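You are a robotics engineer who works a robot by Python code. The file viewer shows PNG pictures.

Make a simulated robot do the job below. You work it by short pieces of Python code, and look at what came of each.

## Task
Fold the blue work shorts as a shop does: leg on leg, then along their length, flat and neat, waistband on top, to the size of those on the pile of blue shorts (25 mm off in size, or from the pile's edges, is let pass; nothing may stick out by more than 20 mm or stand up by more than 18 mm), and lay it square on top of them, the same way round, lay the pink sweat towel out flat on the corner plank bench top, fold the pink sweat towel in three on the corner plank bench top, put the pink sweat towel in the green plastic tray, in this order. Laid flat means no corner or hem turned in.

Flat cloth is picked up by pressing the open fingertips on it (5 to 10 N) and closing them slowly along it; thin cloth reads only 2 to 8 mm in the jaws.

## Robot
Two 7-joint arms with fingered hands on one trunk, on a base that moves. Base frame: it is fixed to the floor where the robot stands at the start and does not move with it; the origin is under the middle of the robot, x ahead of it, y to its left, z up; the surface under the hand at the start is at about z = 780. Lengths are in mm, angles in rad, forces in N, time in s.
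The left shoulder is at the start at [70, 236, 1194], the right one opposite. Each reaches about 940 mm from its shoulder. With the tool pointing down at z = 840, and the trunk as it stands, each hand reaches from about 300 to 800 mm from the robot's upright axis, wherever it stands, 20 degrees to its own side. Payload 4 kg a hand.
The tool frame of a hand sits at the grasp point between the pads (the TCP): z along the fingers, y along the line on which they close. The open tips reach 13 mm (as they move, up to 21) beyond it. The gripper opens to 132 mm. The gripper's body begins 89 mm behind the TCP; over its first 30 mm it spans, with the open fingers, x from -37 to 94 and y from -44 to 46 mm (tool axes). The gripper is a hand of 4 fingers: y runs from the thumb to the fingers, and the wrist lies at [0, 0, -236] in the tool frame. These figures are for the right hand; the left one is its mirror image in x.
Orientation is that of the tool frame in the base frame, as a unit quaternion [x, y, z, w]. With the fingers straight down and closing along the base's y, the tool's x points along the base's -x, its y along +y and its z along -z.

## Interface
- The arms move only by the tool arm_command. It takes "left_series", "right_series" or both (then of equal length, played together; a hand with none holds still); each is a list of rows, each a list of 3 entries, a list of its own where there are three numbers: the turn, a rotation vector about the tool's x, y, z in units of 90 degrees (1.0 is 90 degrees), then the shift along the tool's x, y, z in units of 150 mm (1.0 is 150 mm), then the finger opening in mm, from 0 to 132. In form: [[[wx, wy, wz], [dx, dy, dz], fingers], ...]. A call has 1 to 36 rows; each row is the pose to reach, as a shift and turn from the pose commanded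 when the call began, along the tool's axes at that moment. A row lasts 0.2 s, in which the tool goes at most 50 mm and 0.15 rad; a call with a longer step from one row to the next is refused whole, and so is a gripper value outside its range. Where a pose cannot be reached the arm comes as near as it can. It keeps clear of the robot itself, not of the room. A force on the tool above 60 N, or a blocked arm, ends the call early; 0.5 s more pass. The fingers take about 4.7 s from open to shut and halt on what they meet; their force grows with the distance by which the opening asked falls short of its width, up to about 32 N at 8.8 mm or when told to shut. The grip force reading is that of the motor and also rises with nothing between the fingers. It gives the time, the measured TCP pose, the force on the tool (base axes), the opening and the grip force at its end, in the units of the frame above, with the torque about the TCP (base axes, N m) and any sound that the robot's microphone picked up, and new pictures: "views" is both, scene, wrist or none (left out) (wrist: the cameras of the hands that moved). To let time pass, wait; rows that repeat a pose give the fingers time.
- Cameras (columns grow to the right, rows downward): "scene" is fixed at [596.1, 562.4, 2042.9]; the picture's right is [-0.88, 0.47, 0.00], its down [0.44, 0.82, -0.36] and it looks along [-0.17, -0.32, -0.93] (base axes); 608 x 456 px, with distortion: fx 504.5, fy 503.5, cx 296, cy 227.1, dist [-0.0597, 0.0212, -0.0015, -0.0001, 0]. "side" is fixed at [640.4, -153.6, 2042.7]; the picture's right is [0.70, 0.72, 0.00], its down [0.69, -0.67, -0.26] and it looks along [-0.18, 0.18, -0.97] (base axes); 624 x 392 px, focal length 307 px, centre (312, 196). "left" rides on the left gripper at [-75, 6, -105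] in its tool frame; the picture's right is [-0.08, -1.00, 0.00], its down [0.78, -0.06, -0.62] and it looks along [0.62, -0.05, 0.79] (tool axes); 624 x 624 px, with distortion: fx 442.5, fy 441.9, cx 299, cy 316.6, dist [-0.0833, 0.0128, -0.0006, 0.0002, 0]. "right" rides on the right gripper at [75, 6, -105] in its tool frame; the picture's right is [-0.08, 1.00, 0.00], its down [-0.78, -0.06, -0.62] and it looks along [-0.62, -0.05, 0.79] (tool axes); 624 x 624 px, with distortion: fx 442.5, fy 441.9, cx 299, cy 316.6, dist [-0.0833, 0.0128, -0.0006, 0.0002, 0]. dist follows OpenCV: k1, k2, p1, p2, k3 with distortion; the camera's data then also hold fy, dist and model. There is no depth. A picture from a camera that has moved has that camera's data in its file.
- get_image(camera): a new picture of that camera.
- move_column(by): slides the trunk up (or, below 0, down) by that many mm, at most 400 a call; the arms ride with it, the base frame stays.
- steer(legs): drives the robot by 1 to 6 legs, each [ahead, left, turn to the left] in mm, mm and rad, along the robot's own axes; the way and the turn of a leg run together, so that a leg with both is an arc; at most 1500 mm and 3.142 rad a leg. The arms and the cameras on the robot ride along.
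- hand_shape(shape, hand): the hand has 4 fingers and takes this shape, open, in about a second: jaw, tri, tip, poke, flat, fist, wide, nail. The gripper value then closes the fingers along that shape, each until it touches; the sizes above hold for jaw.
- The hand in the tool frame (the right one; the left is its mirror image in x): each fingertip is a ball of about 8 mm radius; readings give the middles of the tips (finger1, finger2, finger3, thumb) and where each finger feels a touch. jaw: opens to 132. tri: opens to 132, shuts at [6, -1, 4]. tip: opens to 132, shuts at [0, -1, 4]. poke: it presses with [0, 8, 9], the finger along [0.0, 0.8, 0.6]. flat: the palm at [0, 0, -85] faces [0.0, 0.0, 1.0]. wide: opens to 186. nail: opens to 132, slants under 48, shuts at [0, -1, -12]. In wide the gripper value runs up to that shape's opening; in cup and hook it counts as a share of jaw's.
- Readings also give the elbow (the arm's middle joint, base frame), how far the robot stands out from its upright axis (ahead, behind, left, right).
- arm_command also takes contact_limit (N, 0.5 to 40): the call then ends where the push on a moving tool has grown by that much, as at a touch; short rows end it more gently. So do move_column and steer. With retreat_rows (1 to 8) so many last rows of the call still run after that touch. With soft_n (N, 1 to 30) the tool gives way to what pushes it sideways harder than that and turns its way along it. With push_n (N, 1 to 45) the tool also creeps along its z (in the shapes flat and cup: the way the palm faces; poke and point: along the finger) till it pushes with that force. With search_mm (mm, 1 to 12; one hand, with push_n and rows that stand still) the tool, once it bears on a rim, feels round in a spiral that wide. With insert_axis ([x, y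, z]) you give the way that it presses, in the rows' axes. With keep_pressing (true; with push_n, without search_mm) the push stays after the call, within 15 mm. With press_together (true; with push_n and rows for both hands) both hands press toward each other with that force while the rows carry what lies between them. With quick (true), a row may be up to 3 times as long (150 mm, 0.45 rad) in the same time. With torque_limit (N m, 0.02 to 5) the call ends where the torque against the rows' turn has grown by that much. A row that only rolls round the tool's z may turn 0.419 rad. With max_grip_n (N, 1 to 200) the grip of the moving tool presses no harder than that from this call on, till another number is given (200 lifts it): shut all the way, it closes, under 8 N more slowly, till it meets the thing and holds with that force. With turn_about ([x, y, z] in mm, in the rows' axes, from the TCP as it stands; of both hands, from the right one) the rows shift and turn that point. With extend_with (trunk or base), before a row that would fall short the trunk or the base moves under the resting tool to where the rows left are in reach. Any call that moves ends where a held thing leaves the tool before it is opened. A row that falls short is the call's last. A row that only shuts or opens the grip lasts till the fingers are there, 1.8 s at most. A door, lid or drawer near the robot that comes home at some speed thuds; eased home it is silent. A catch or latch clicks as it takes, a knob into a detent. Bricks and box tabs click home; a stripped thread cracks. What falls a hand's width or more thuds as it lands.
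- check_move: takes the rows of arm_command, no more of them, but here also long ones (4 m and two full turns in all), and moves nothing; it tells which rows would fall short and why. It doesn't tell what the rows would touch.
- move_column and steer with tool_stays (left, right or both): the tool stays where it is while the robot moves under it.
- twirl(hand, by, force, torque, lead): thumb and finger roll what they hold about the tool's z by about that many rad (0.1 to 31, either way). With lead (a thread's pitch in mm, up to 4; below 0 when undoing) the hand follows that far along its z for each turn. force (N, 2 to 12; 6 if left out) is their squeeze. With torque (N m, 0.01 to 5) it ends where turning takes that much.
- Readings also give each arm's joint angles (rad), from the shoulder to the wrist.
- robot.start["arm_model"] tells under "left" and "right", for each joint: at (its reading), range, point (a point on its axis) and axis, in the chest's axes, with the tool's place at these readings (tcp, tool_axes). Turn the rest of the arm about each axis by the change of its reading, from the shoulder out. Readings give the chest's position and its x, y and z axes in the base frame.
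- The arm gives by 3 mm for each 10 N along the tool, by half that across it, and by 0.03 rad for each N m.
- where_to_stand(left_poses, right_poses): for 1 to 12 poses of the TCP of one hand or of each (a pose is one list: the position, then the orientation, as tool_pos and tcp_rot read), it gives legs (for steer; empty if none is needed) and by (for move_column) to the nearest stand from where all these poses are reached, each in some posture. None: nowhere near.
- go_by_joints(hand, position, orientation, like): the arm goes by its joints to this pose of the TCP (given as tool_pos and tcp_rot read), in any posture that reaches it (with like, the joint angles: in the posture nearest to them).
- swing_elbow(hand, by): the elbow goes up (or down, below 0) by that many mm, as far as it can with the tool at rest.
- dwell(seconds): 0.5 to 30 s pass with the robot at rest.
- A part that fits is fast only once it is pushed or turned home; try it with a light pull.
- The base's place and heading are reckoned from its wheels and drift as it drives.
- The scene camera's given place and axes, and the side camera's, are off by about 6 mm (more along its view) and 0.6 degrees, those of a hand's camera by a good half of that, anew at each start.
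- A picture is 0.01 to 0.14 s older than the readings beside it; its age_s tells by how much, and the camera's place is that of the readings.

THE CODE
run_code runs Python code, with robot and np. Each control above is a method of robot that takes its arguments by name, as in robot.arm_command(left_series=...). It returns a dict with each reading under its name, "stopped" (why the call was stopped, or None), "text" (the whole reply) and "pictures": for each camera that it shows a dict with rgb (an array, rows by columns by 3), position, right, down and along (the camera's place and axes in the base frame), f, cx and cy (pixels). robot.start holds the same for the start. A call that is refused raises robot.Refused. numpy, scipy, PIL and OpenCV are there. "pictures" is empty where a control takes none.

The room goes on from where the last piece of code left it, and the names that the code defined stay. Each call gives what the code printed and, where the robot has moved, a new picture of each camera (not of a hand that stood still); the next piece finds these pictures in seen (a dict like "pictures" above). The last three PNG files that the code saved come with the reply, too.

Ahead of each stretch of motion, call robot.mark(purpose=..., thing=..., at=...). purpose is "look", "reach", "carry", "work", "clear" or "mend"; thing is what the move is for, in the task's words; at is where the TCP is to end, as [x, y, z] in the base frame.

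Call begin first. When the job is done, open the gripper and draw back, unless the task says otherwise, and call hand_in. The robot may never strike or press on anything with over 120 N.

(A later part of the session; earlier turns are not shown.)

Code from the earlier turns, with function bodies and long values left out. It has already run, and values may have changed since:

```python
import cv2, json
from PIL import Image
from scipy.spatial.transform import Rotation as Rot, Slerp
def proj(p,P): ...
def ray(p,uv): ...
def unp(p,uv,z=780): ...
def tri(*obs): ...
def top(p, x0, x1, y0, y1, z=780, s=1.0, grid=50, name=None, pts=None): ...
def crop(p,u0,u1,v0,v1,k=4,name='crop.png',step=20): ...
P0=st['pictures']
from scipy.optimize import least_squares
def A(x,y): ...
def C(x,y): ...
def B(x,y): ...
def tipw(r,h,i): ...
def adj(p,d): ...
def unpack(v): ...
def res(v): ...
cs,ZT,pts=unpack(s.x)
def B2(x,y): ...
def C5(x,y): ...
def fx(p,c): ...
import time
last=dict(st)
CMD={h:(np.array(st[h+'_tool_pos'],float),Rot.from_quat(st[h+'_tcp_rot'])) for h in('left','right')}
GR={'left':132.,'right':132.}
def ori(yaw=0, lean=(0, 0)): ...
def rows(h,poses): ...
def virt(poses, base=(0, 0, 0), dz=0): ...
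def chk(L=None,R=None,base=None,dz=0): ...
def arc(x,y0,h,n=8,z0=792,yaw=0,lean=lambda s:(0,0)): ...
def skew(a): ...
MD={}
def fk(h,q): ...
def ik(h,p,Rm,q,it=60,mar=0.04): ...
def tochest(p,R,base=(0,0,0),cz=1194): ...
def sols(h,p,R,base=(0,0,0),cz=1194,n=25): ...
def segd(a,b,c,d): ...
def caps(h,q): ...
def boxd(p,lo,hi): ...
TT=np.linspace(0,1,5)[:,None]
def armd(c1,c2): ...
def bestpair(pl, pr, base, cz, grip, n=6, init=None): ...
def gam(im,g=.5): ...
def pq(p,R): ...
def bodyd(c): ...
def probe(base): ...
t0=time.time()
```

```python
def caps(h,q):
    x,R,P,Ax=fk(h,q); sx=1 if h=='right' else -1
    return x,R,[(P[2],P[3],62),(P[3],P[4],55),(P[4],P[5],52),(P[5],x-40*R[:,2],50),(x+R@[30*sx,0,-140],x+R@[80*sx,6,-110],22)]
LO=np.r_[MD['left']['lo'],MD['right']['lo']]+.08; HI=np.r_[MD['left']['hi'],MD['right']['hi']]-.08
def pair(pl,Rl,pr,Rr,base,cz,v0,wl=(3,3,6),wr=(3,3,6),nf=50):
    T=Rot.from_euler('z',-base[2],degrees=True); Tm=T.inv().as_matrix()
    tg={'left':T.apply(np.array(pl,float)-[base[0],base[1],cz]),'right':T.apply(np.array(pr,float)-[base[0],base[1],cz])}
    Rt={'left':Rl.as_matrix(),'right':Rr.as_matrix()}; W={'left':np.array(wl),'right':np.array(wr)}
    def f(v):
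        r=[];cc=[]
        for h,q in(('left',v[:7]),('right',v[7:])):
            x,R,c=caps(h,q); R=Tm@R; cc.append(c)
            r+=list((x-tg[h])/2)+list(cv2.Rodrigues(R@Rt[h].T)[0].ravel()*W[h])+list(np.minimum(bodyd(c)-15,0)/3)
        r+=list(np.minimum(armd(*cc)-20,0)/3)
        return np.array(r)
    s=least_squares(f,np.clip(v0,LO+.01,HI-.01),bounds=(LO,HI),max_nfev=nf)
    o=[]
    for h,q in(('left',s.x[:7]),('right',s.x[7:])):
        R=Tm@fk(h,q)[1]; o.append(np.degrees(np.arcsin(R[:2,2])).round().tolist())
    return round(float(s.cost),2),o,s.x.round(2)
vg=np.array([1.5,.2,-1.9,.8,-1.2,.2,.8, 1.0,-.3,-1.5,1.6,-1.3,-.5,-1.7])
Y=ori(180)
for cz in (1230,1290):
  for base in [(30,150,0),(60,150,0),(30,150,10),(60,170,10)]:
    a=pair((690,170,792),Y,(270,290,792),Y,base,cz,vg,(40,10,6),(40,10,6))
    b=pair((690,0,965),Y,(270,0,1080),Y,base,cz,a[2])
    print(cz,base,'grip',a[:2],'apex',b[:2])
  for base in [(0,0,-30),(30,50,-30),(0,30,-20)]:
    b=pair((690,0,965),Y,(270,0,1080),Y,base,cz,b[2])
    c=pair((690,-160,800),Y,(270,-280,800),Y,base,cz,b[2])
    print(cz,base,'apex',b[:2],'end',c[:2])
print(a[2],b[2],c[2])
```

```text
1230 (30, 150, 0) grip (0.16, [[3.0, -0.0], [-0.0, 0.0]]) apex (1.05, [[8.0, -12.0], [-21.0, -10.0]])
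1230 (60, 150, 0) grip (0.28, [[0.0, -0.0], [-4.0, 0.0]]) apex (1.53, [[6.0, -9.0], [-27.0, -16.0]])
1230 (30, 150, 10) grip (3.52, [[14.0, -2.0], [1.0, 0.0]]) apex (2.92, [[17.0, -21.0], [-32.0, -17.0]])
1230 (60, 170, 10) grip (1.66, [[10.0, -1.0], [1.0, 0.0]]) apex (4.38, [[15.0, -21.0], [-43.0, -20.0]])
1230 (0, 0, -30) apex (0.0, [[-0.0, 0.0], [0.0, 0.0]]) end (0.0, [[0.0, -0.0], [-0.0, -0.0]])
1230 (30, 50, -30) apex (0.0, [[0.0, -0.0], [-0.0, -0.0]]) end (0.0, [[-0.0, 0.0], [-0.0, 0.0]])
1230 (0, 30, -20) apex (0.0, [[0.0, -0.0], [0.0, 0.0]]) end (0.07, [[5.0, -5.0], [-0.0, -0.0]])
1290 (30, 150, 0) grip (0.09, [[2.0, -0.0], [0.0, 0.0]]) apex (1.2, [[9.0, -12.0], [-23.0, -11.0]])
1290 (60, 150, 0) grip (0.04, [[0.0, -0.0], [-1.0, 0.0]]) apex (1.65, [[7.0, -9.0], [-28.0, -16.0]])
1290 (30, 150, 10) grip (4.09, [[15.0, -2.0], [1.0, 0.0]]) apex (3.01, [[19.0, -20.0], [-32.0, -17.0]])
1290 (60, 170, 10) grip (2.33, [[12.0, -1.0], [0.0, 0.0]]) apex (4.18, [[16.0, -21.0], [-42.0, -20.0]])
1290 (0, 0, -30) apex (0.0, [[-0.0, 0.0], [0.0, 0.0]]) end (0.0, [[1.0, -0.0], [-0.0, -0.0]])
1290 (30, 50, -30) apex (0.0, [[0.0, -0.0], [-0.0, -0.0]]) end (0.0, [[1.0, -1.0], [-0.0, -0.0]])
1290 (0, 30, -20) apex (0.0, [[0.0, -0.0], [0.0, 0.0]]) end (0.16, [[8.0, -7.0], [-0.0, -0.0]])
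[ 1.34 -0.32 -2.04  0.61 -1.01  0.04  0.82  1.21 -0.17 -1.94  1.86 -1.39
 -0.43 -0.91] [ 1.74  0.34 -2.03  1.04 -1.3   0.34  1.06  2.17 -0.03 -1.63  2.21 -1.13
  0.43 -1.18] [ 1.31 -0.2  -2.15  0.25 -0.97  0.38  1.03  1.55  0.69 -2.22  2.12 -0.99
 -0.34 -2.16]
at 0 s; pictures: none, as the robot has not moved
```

```python
CZ=1270; B1=(40,150,0)
a=pair((680,170,900),Y,(280,275,900),Y,B1,CZ,vg,(40,10,6),(40,10,6)); print(a)
qa=a[2]
for h,q1 in(('right',qa[7:]),('left',qa[:7])):
    q0=np.array(last[h+'_joint angles'])
    for s in np.linspace(0,1,6):
        x,R,P,_=fk(h,q0+(q1-q0)*s); print(h,round(s,1),'tcp',(x+[0,0,CZ]).round(),'elbow',(P[3]+[0,0,CZ]).round(),'z',R[:,2].round(2))
help(robot.go_by_joints); help(robot.hand_shape); help(robot.arm_command)
```

```text
(0.44, [[4.0, -0.0], [-3.0, 1.0]], array([ 1.87, -0.11, -2.49,  1.16, -0.73,  0.55,  1.39,  1.81, -0.32,
       -1.9 ,  1.97, -1.08,  0.09, -0.86]))
right 0.0 tcp [ 478.   18. 1188.] elbow [ 312. -237. 1518.] z [ 0.01  0.   -1.  ]
right 0.2 tcp [ 459.   37. 1113.] elbow [ 338. -209. 1488.] z [ 0.01 -0.06 -1.  ]
right 0.4 tcp [ 424.   58. 1044.] elbow [ 359. -181. 1453.] z [ 0.02 -0.1  -1.  ]
right 0.6 tcp [376.  80. 984.] elbow [ 373. -154. 1415.] z [ 0.01 -0.1  -1.  ]
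right 0.8 tcp [315. 103. 936.] elbow [ 380. -126. 1376.] z [-0.   -0.06 -1.  ]
right 1.0 tcp [241. 124. 901.] elbow [ 381. -100. 1337.] z [-0.04  0.01 -1.  ]
left 0.0 tcp [ 330.  445. 1179.] elbow [  37.  487. 1509.] z [-0.    0.01 -1.  ]
left 0.2 tcp [ 387.  421. 1074.] elbow [  47.  573. 1351.] z [ 0.13 -0.51 -0.85]
left 0.4 tcp [460. 285. 974.] elbow [ 157.  567. 1221.] z [ 0.03 -0.78 -0.62]
left 0.6 tcp [492. 109. 910.] elbow [ 302.  478. 1189.] z [-0.21 -0.77 -0.61]
left 0.8 tcp [517.  16. 862.] elbow [ 400.  335. 1251.] z [-0.29 -0.47 -0.83]
left 1.0 tcp [640.  20. 900.] elbow [ 402.  176. 1349.] z [ 0.07 -0.   -1.  ]
Help on function call in module __main__:

call(**given)

Help on function call in module __main__:

call(**given)

Help on function call in module __main__:

call(**given)
at 0 s; pictures: none, as the robot has not moved
```

```python
HS=('left','right')
def meas(h,r=None):
    r=r or last; return np.array(r[h+'_tool_pos'],float),Rot.from_quat(r[h+'_tcp_rot'])
def upd(r,sync=HS):
    last.update({k:v for k,v in r.items() if k!='pictures'})
    for h in sync: CMD[h]=meas(h)
    return r
def rep(r,hs=HS):
    print('t',r.get('t'),'stopped',r.get('stopped'),'base',r.get('robot x, y, heading'),'chest z',r['chest position'][2] if 'chest position' in r else None)
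    for h in hs:
        if h+'_tool_pos' in r:
            R=Rot.from_quat(r[h+'_tcp_rot']).as_matrix()
            print(' ',h,r[h+'_tool_pos'],'z',R[:,2].round(2),'y',R[:,1].round(2),'F',r[h+'_wrist_force'],'w',r[h+'_gripper_width'],'gf',r[h+'_finger_force'],'q',r[h+'_joint angles'])
    std=('t:','left_tool','left_tcp','left_wrist','left_mom','left_grip','left_finger_f','left_shape','left_fingertips','left_joint','left_elbow','right_tool','right_tcp','right_wrist','right_mom','right_grip','right_finger_f','right_shape','right_fingertips','right_joint','right_elbow','trunk travel','robot x','stands out','chest','at ')
    for l in r['text'].split('\n'):
        if l and not l.startswith(std): print('   !',l)
robot.mark(purpose='reach',thing='blue work shorts',at=[280,275,900])
r=upd(robot.move_column(by=76)); rep(r)
r=upd(robot.go_by_joints(hand='right',position=[242,125,900],orientation=list(map(float,Y.as_quat())),like=list(map(float,qa[7:])))); rep(r,['right'])
robot.mark(purpose='reach',thing='blue work shorts',at=[680,170,900])
r=upd(robot.go_by_joints(hand='left',position=[640,20,900],orientation=list(map(float,Y.as_quat())),like=list(map(float,qa[:7])))); rep(r)
print(r['stands out'])
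```

```text
t 1.5 stopped None base [2.1, 0.0, 0.0] chest z 1270.7
  left [336.4, 448.6, 1175.7] z [-0.01  0.   -1.  ] y [-0.01  1.    0.  ] F [0.0, 0.2, 0.1] w 131.9 gf 0.1 q [0.253, 2.327, -0.054, 2.176, -1.306, 0.73, -2.555]
  right [484.3, 21.3, 1184.6] z [ 0.  0. -1.] y [-0.01  1.   -0.  ] F [-0.1, 0.1, 0.0] w 131.9 gf 0.0 q [2.393, 0.082, -1.962, 1.606, -1.23, 0.803, 1.497]
t 4.9 stopped None base [2.1, 0.0, 0.0] chest z 1270.7
  right [243.1, 125.5, 899.2] z [ 0. -0. -1.] y [ 0.01 -1.    0.  ] F [0.2, -0.2, 0.1] w 131.9 gf 0.0 q [1.817, -0.349, -1.894, 1.991, -1.112, 0.052, -0.833]
t 11.4 stopped None base [2.1, 0.0, 0.0] chest z 1270.0
  left [640.1, 19.7, 899.4] z [ 0. -0. -1.] y [ 0. -1.  0.] F [-0.1, 0.8, 0.0] w 131.9 gf 0.2 q [1.834, -0.117, -2.445, 1.075, -0.826, 0.625, 1.326]
  right [243.1, 125.7, 899.5] z [ 0.   -0.01 -1.  ] y [ 0.   -1.    0.01] F [-0.1, 0.1, -0.1] w 131.9 gf 0.1 q [1.819, -0.356, -1.888, 1.988, -1.115, 0.056, -0.826]
[690.0, 290.0, 300.0, 310.0]
at 11 s; pictures: scene, right, left, side
```

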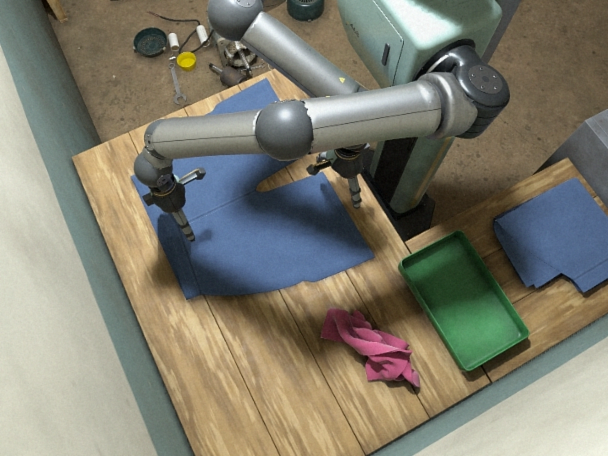

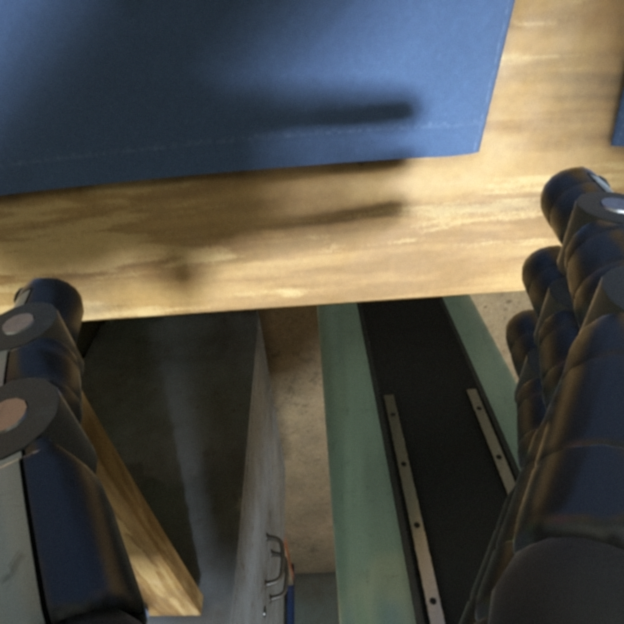

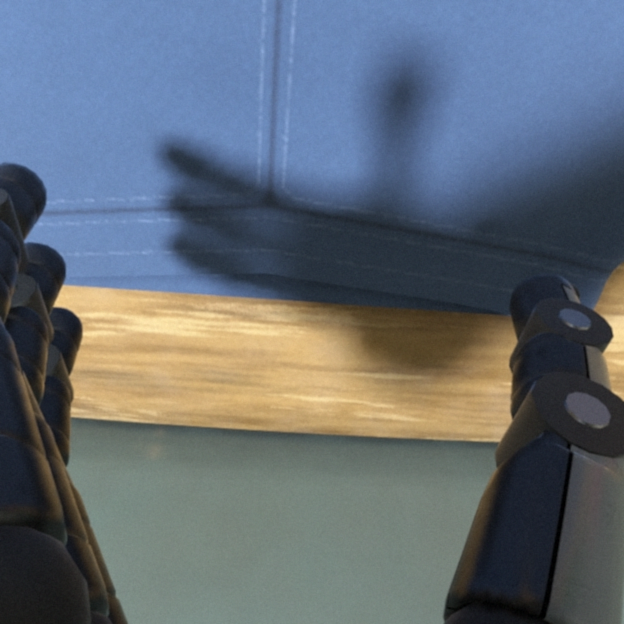

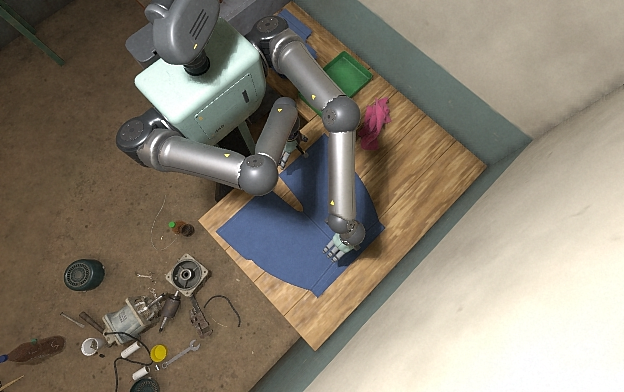

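```python
P1={k:v for k,v in seen.items()}
robot.mark(purpose='reach',thing='blue work shorts',at=[680,170,900])
r=upd(robot.steer(legs=[[38,150,0]])); rep(r)
def pics(cams=('scene','side','left','right')):
    o={}
    for c in cams:
        g=robot.get_image(camera=c); o[c]=fx(g['pictures'][c],c)
    return o
P2=pics()
a=top(P2['left'],580,780,60,280,z=788,s=3,grid=20,name=None)
b=top(P2['right'],180,380,180,400,z=788,s=3,grid=20,name=None)
Image.fromarray(np.hstack([a,b])).save('a.png')
a=top(P1['left'],580,780,-110,110,z=788,s=3,grid=20,name=None)
b=top(P1['right'],120,320,-40,180,z=788,s=3,grid=20,name=None)
Image.fromarray(np.hstack([a,b])).save('b.png')
```

```text
t 13.3 stopped None base [36.1, 145.1, 0.001] chest z 1270.1
  left [679.0, 164.9, 899.1] z [ 0. -0. -1.] y [ 0. -1.  0.] F [-0.1, 0.7, 0.3] w 131.9 gf 0.1 q [1.834, -0.117, -2.445, 1.075, -0.826, 0.627, 1.325]
  right [281.8, 270.8, 899.3] z [ 0.   -0.01 -1.  ] y [ 0.   -1.    0.01] F [0.0, -0.1, 0.1] w 131.9 gf 0.1 q [1.819, -0.356, -1.888, 1.986, -1.115, 0.056, -0.826]
at 13 s; pictures: scene, right, left, side, a.png, b.png
```

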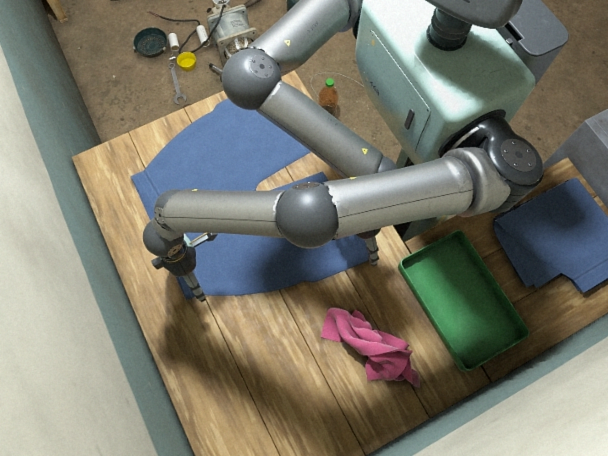

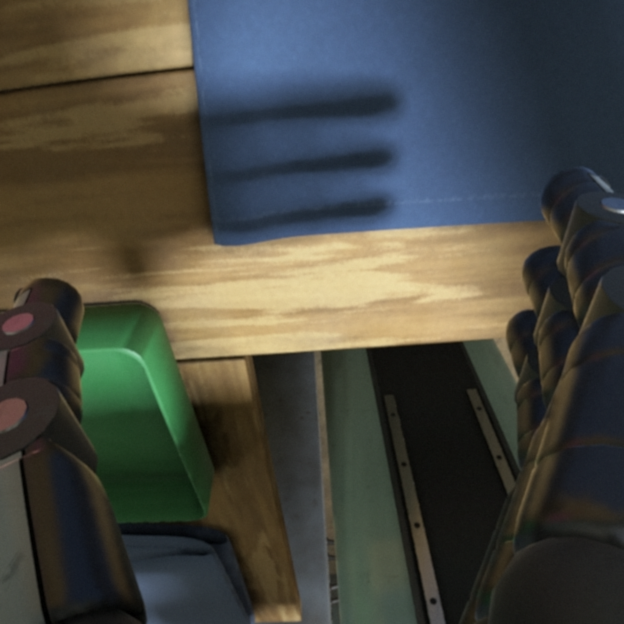

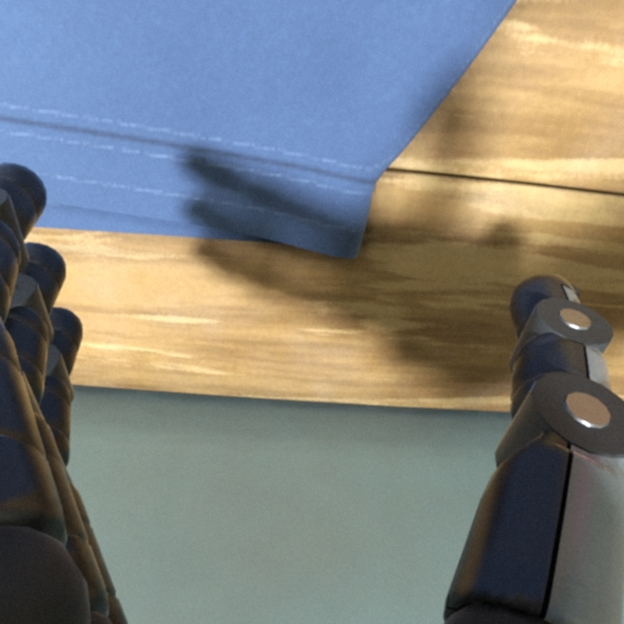

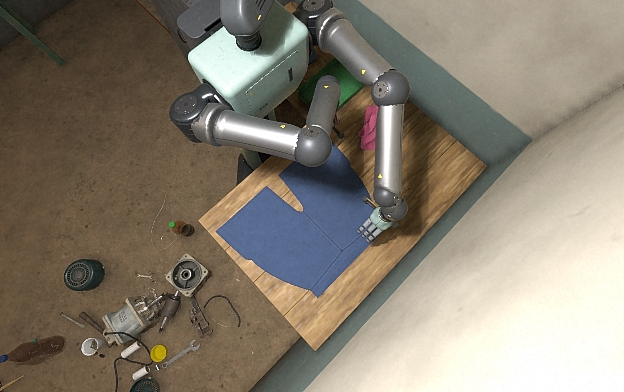

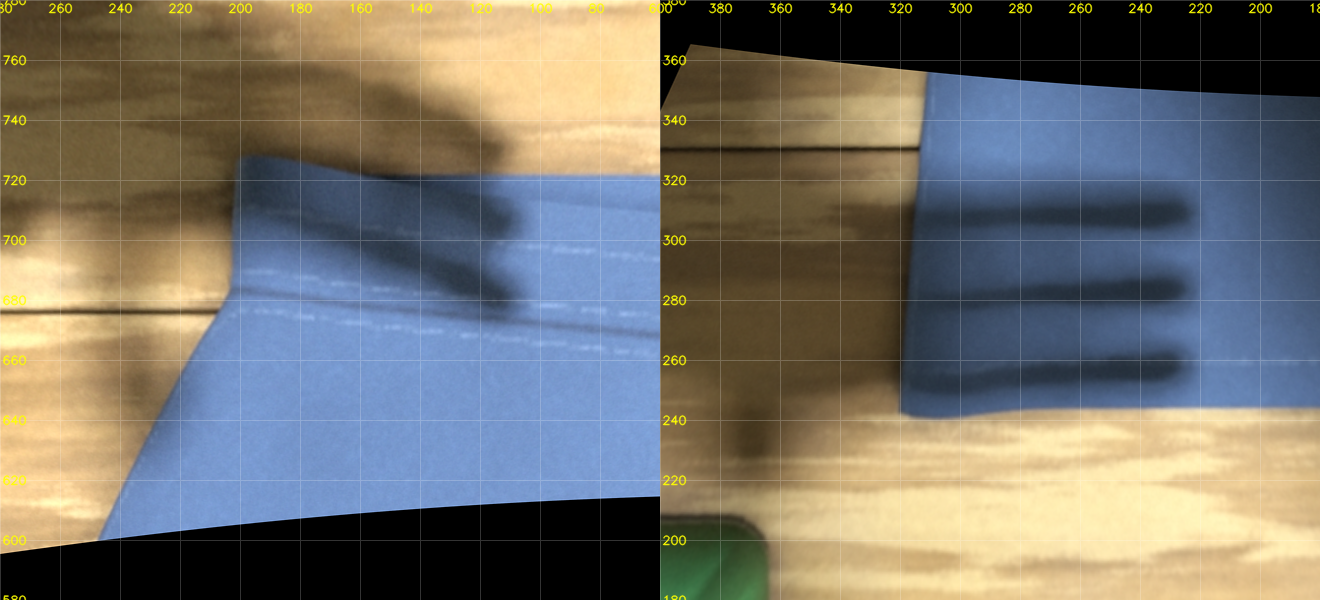

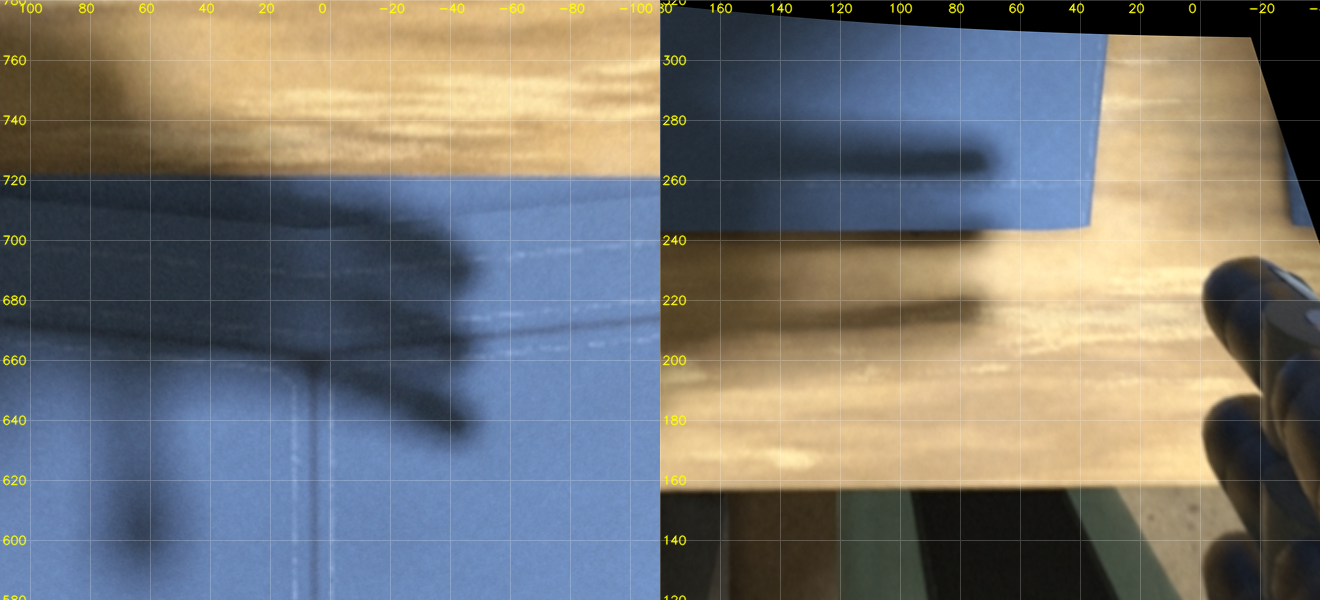

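```python
from scipy.interpolate import PchipInterpolator, CubicSpline
def curve(h,wps,u=None):
    pts=[CMD[h]+(GR[h],)]+[(np.array(p,float),R,g) for p,R,g in wps]
    if u is None:
        d=[max(np.linalg.norm(b[0]-a[0])/45,(a[1].inv()*b[1]).magnitude()/.13,1e-3) for a,b in zip(pts,pts[1:])]
        u=np.r_[0,np.cumsum(d)]/sum(d)
    Pp=PchipInterpolator(u,np.array([q[0] for q in pts])) if len(pts)>2 else (lambda s:pts[0][0]+(pts[1][0]-pts[0][0])*s)
    S=Slerp(u,Rot.concatenate([q[1] for q in pts])); G=[q[2] for q in pts]
    return lambda s:(np.array(Pp(s)),S(float(np.clip(s,0,1))),float(np.interp(s,u,G)))
def ease(n):
    t=np.arange(1,n+1)/n; return .45*t+.55*(3*t*t-2*t**3)
def plan(L=None,R=None,n=None,u=None,v=45,w=.13,lin=False):
    cv={h:curve(h,W,u) for h,W in(('left',L),('right',R)) if W}
    for m in range(n or 2,200):
        ss=np.arange(1,m+1)/m if lin else ease(m)
        out={h:[c(s) for s in ss] for h,c in cv.items()}; ok=True
        for h,o in out.items():
            q=[CMD[h]]+o
            if any(np.linalg.norm(b[0]-a[0])>v or (a[1].inv()*b[1]).magnitude()>w for a,b in zip(q,q[1:])): ok=False
        if ok: return out
def setg(pl,**g):
    for h,val in g.items(): pl[h]=[(p,R,val) for p,R,_ in pl[h]]
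    return pl
def check(pl):
    t=robot.check_move(**{h+'_series':rows(h,o) for h,o in pl.items()})['text']
    return '\n'.join(l for l in t.split('\n') if 'fingertips' not in l)
def run(pl,show=True,**kw):
    n=len(next(iter(pl.values()))); k=int(np.ceil(n/36)); idx=np.linspace(0,n,k+1).astype(int)
    for a,b in zip(idx,idx[1:]):
        r=robot.arm_command(**{h+'_series':rows(h,o[a:b]) for h,o in pl.items()},**kw)
        upd(r,())
        for h,o in pl.items():
            p,R,g=o[b-1]; GR[h]=g; pm,Rm=meas(h)
            if r['stopped'] or 'push_n' in kw or np.linalg.norm(pm-p)>6 or (Rm.inv()*R).magnitude()>.04: CMD[h]=(pm,Rm)
            else: CMD[h]=(np.array(p,float),R)
        if r['stopped']: break
    if show: rep(r,list(pl))
    return r
YG=ori(180,(0,-2.5))
pl=setg(plan(L=[((690,177,822),YG,54)],R=[((277,293,822),YG,54)],n=12),left=54,right=54)
print(check(pl))
```

```text
every row is in reach
at 13 s; pictures: scene, side
```

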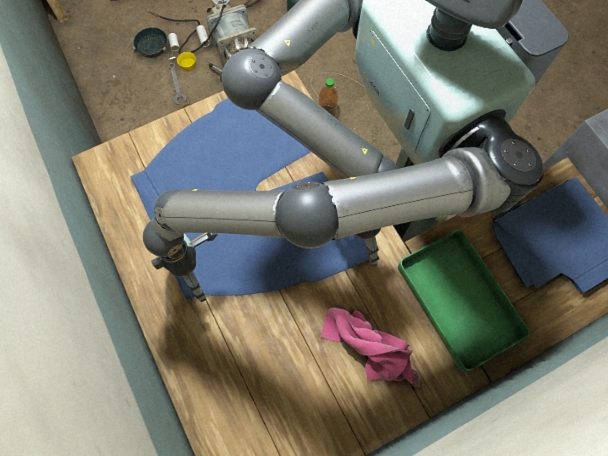

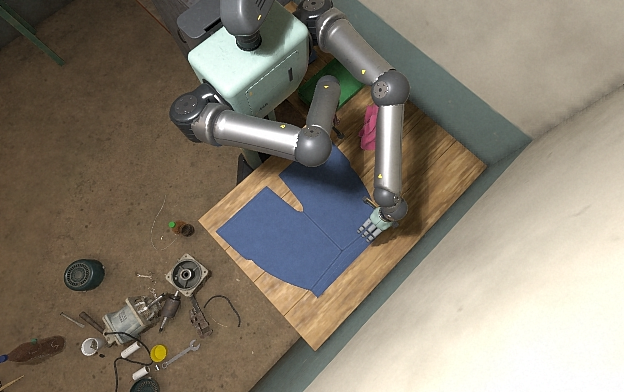

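```python
robot.mark(purpose='reach',thing='blue work shorts',at=[690,177,806])
pl=setg(plan(L=[((690,177,822),YG,54)],R=[((277,293,822),YG,54)],n=13),left=54,right=54)
r=run(pl)
for h in HS: print(h,r[h+'_fingertips'],[tipw(r,h,i).round() for i in range(4)])
```

```text
t 16.8 stopped None base [36.1, 145.0, 0.001] chest z 1270.4
  left [689.7, 175.7, 822.2] z [ 0.   -0.04 -1.  ] y [-0.   -1.    0.04] F [-0.2, 0.4, 0.4] w 53.4 gf 0.0 q [1.548, -0.072, -2.206, 0.798, -1.028, 0.426, 0.997]
  right [276.4, 292.1, 822.2] z [-0.   -0.04 -1.  ] y [ 0.   -1.    0.04] F [-0.1, 0.1, 0.1] w 53.0 gf 0.1 q [1.445, -0.41, -1.932, 1.731, -1.312, -0.143, -0.998]
   ! left joints allow a turn about the tool's z of: [4.189, -2.443]
   ! right joints allow a turn about the tool's z of: [4.014, -1.92]
left [[-23.4, 35.0, 6.8], [-0.5, 34.5, 5.6], [22.8, 35.4, 4.7], [0.5, -36.3, 4.5]] [array([666., 140., 817.]), array([689., 141., 818.]), array([712., 140., 819.]), array([690., 212., 816.])]
right [[23.0, 34.0, 5.1], [0.5, 35.5, 5.1], [-23.2, 35.2, 4.5], [0.0, -36.0, 3.6]] [array([299., 258., 818.]), array([277., 256., 818.]), array([253., 257., 819.]), array([276., 328., 817.])]
at 17 s; pictures: scene, right, left, side
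```

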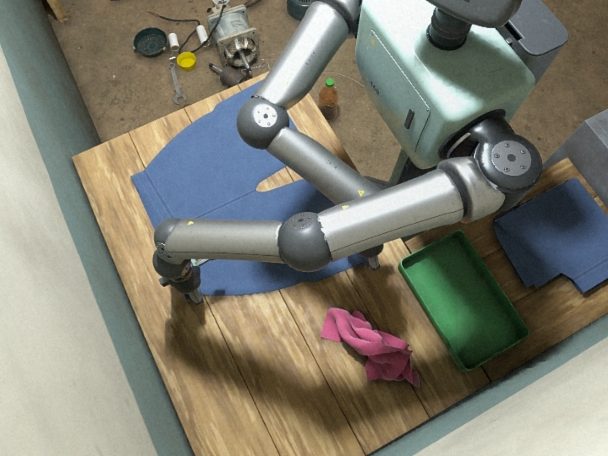

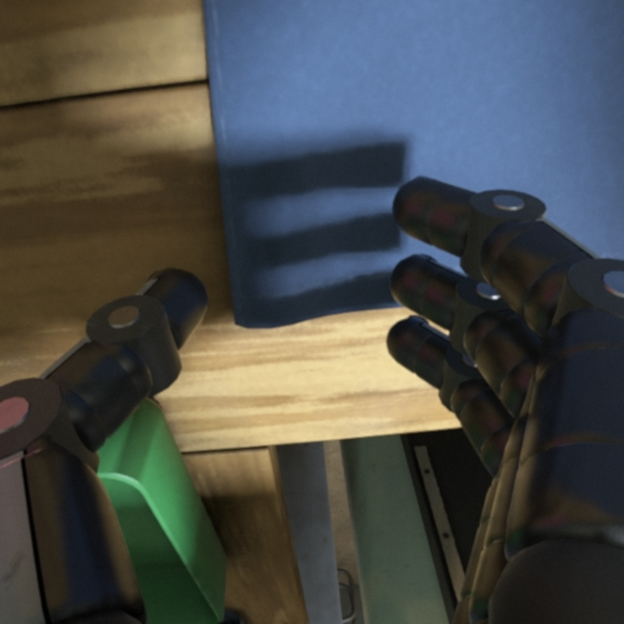

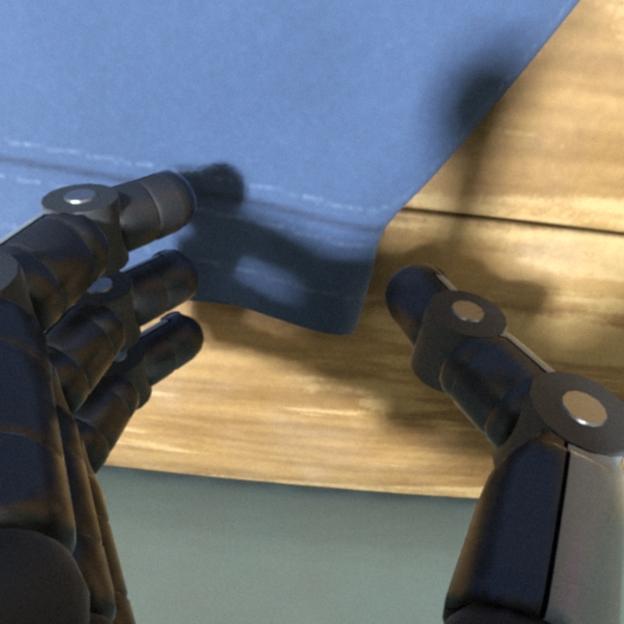

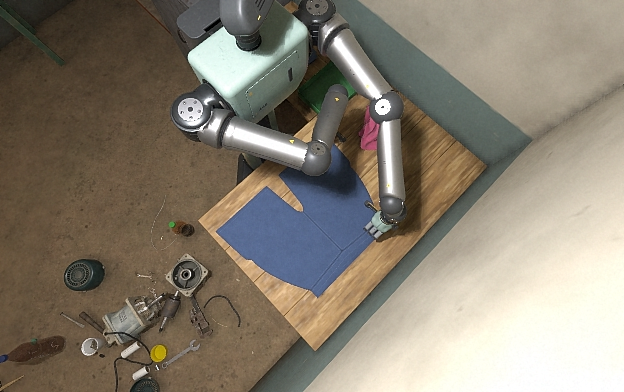

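```python
def still(h,d=(0,0,0),g=None,n=1):
    p,R=CMD[h]; return [(p+np.array(d,float),R,GR[h] if g is None else g)]*n
pl={h:still(h,(0,0,-6))+still(h,(0,0,-12))+still(h,(0,0,-14),n=5) for h in HS}
r=run(pl,push_n=7)
for h in HS: print(h,r[h+'_fingertips'],[tipw(r,h,i).round() for i in range(4)])
```

```text
t 18.5 stopped None base [36.1, 145.0, 0.001] chest z 1270.6
  left [690.0, 175.1, 798.2] z [ 0.01 -0.04 -1.  ] y [-0.   -1.    0.04] F [-0.6, 0.7, 6.7] w 53.4 gf 0.0 q [1.489, -0.11, -2.241, 0.709, -1.004, 0.44, 0.977]
  right [275.6, 291.4, 797.2] z [ 0.   -0.04 -1.  ] y [-0.   -1.    0.04] F [0.0, -0.3, 6.9] w 53.7 gf 0.1 q [1.403, -0.419, -1.993, 1.691, -1.272, -0.178, -1.025]
   ! left_mean force: [-0.45, 0.86, 4.88]
   ! left_touch: [-, -, -, [-1.9, -40.8, 14.7]]
   ! right_mean force: [0.15, 0.02, 2.91]
   ! right_touch: [-, -, -, [0.0, -39.7, 13.7]]
   ! left joints allow a turn about the tool's z of: [4.189, -2.793]
   ! right joints allow a turn about the tool's z of: [4.014, -1.92]
left [[-23.4, 35.0, 6.8], [-0.5, 34.5, 5.6], [22.8, 35.4, 4.7], [0.4, -35.7, 3.1]] [array([667., 140., 793.]), array([689., 140., 794.]), array([713., 140., 795.]), array([690., 211., 794.])]
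right [[23.0, 34.0, 5.1], [0.5, 35.5, 5.1], [-23.2, 35.2, 4.5], [0.0, -36.0, 3.6]] [array([299., 257., 793.]), array([276., 256., 793.]), array([252., 256., 794.]), array([276., 327., 792.])]
at 19 s; pictures: scene, right, left, side
```

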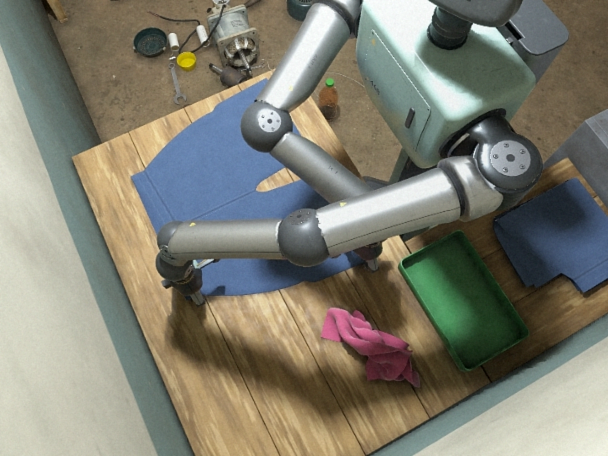

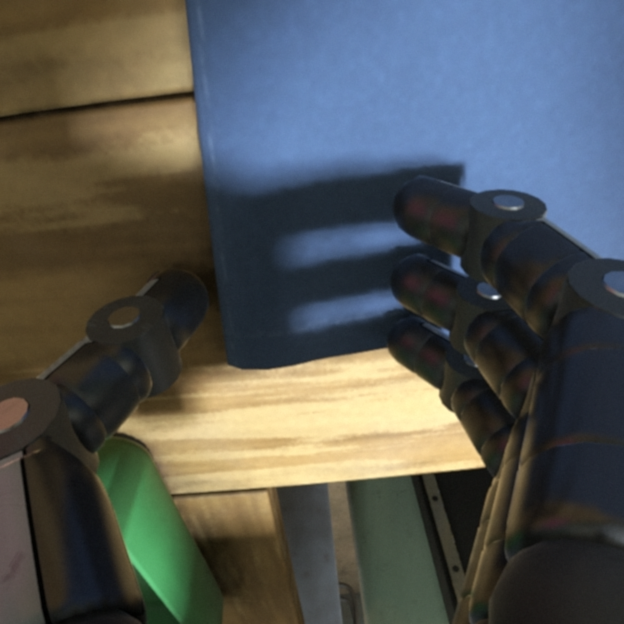

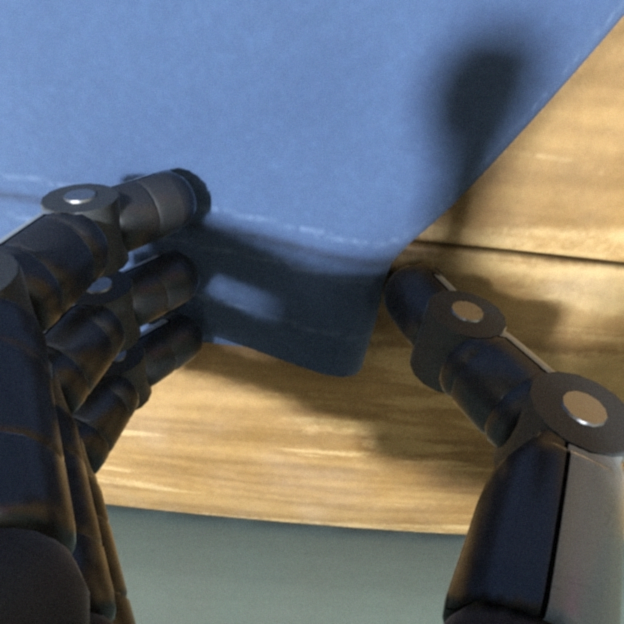

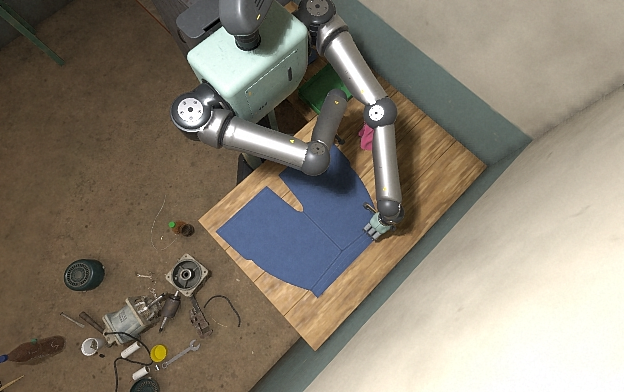

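```python
robot.mark(purpose='reach',thing='blue work shorts',at=[690,157,797])
pl={}
for h in HS:
    pl[h]=[]
    for s in np.arange(1,13)/12: pl[h]+=still(h,(0,-18*s,0),g=54*(1-s))
    pl[h]+=still(h,(0,-18,0),g=0,n=3)
r=run(pl,push_n=7)
for h in HS: print(h,r[h+'_fingertips'])
```

```text
t 22.0 stopped None base [36.1, 145.0, 0.001] chest z 1270.4
  left [690.2, 158.0, 797.0] z [ 0.   -0.04 -1.  ] y [-0.   -1.    0.04] F [-1.5, 1.1, 4.6] w 11.2 gf 31.9 q [1.471, -0.164, -2.257, 0.635, -1.007, 0.471, 0.977]
  right [275.5, 274.0, 796.0] z [ 0.   -0.04 -1.  ] y [-0.   -1.    0.04] F [1.2, 1.2, 6.3] w 6.8 gf 32.4 q [1.408, -0.382, -2.0, 1.747, -1.274, -0.195, -1.007]
   ! left_mean force: [-1.97, 2.57, 7.93]
   ! right_mean force: [1.2, 1.41, 7.11]
   ! left joints allow a turn about the tool's z of: [4.189, -1.222]
   ! right joints allow a turn about the tool's z of: [4.014, -1.92]
left [[-23.0, 5.8, 1.7], [-0.3, 11.8, 3.9], [22.7, 5.8, 2.0], [0.7, -6.9, -0.8]]
right [[23.5, 4.2, 2.0], [-0.1, 15.0, 3.6], [-22.8, -1.6, -1.0], [-0.5, -3.7, -1.2]]
at 22 s; pictures: scene, right, left, side
```

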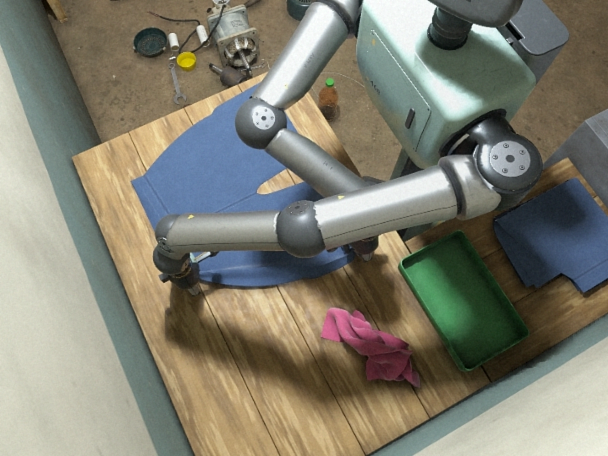

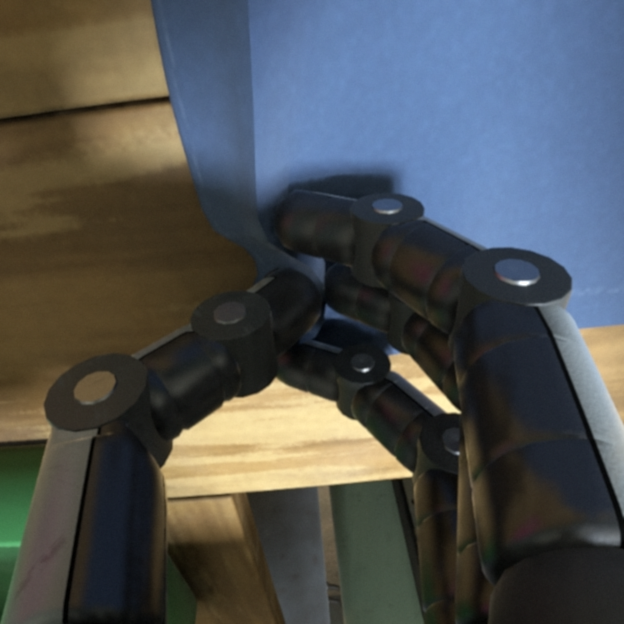

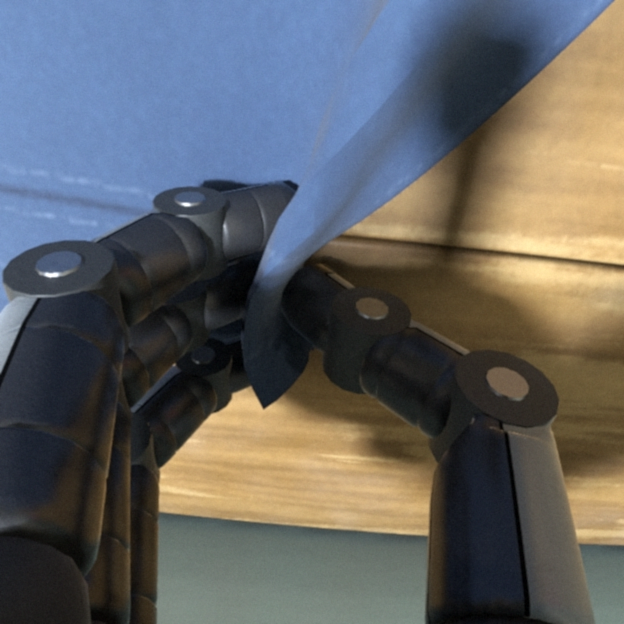

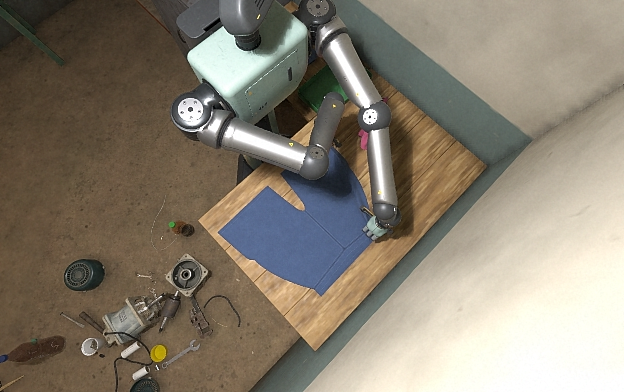

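```python
robot.mark(purpose='work',thing='blue work shorts',at=[277,245,900])
pl=plan(L=[((690,152,825),YG,0),((690,135,865),ori(180,(3,-6)),0)],R=[((276,268,835),YG,0),((277,240,905),ori(180,(-3,-6)),0)],n=8)
r=run(pl)
P=pics(('scene','side'))
a=top(P['scene'],150,800,-380,400,z=786,s=1,grid=50,name=None)
b=top(P['side'],150,800,-380,400,z=786,s=1,grid=50,name=None)
Image.fromarray(np.hstack([a,b])).save('a.png')
```

```text
t 24.4 stopped None base [36.1, 145.0, 0.001] chest z 1269.2
  left [690.1, 134.3, 862.1] z [ 0.05 -0.1  -0.99] y [-0.   -0.99  0.1 ] F [-1.4, 0.7, -0.7] w 6.8 gf 31.8 q [1.607, -0.045, -2.093, 0.909, -1.042, 0.349, 1.059]
  right [277.4, 238.9, 902.9] z [-0.06 -0.1  -0.99] y [ 0.   -0.99  0.1 ] F [0.8, -0.3, -0.3] w 0.0 gf 32.3 q [1.752, -0.311, -1.85, 1.988, -1.239, 0.133, -0.864]
   ! left joints allow a turn about the tool's z of: [4.363, -0.698]
   ! right joints allow a turn about the tool's z of: [3.84, -2.094]
at 25 s; pictures: scene, right, left, side, a.png
```

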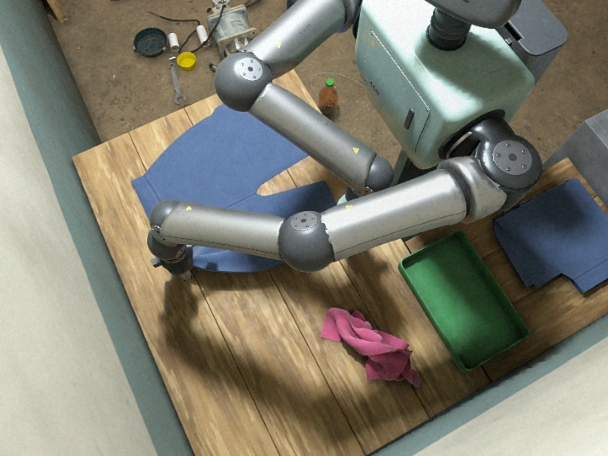

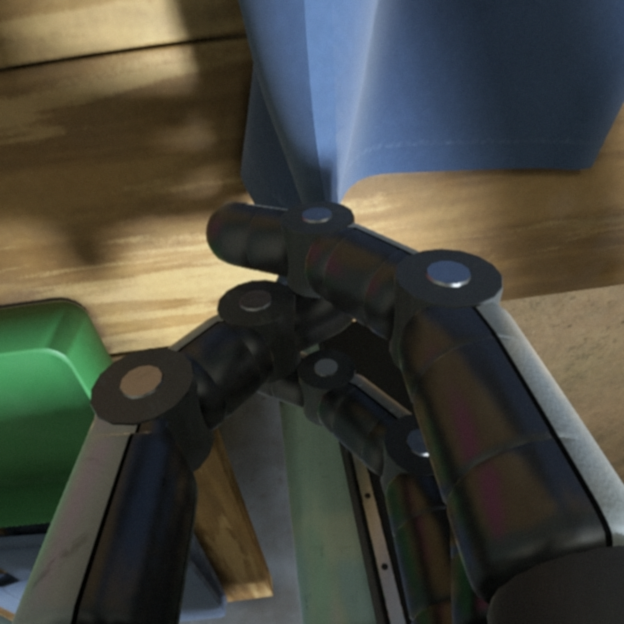

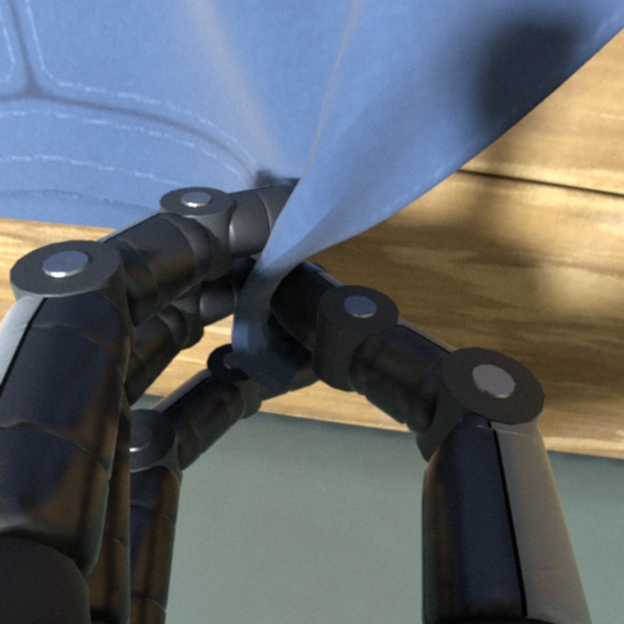

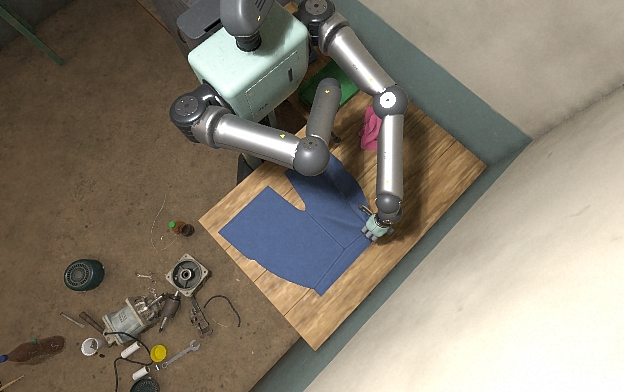

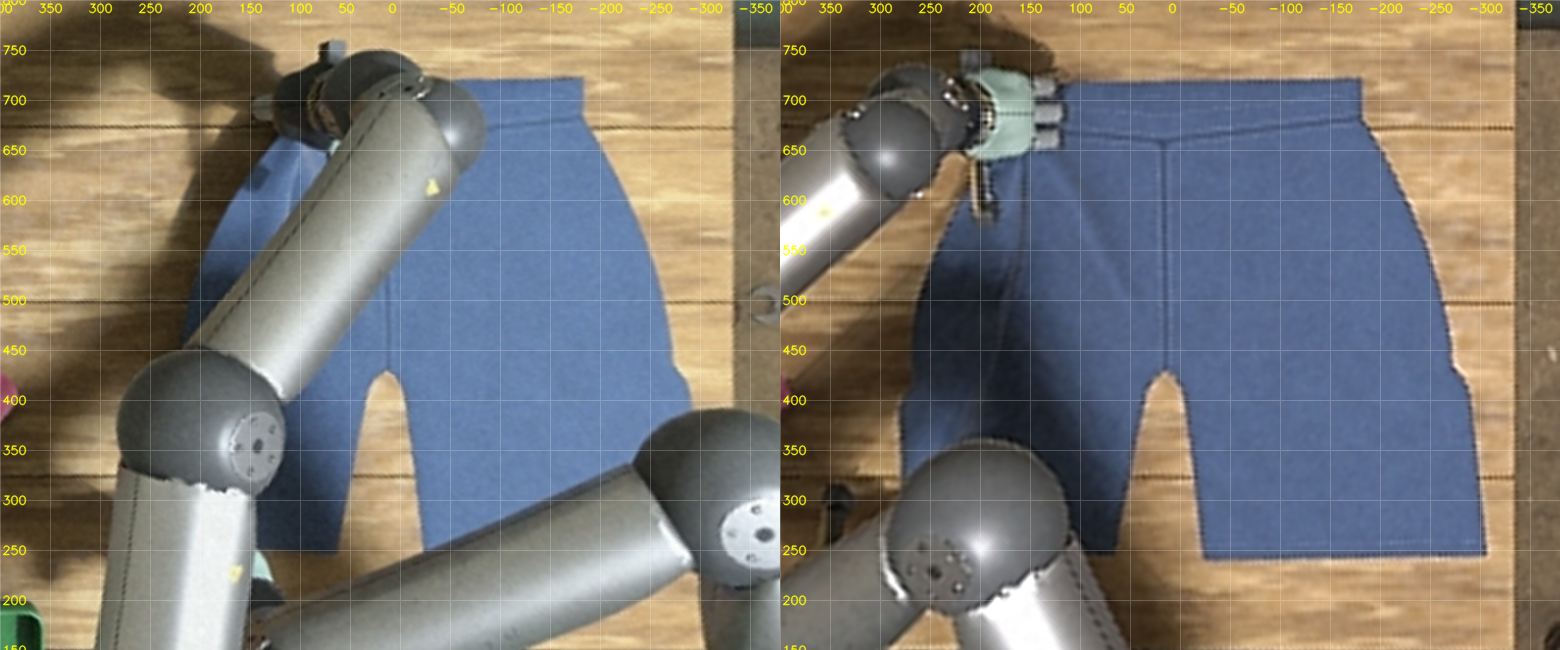

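```python
P=pics()
Image.fromarray(gam(crop(P['right'],150,450,0,420,k=3,name=None),.6)).save('a.png')
a=gam(crop(P['scene'],290,420,140,290,k=6,name=None),.7); b=gam(crop(P['side'],270,370,90,240,k=6,name=None),.6)
Image.fromarray(np.hstack([a,b])).save('b.png')
print(last['right_fingertips'],last['left_fingertips'])
print(unp(P['right'],[(593,168),(380,173),(243,178),(330,200)],785).round())
print(proj(P['right'],[tipw(last,'right',i) for i in range(4)]).round())
```

```text
[[23.4, -5.5, -0.1], [0.5, 18.5, 9.4], [-22.7, -9.7, -1.9], [0.0, 7.0, -4.3]] [[-23.0, 5.8, 1.7], [0.1, 14.1, 4.7], [22.8, 2.8, 2.4], [-0.1, -3.9, 0.2]]
[[251.  58. 785.]
 [260. 184. 785.]
 [266. 256. 785.]
 [248. 211. 785.]]
[[270. 227.]
 [357. 275.]
 [273. 360.]
 [322. 305.]]
at 25 s; pictures: a.png, b.png
```

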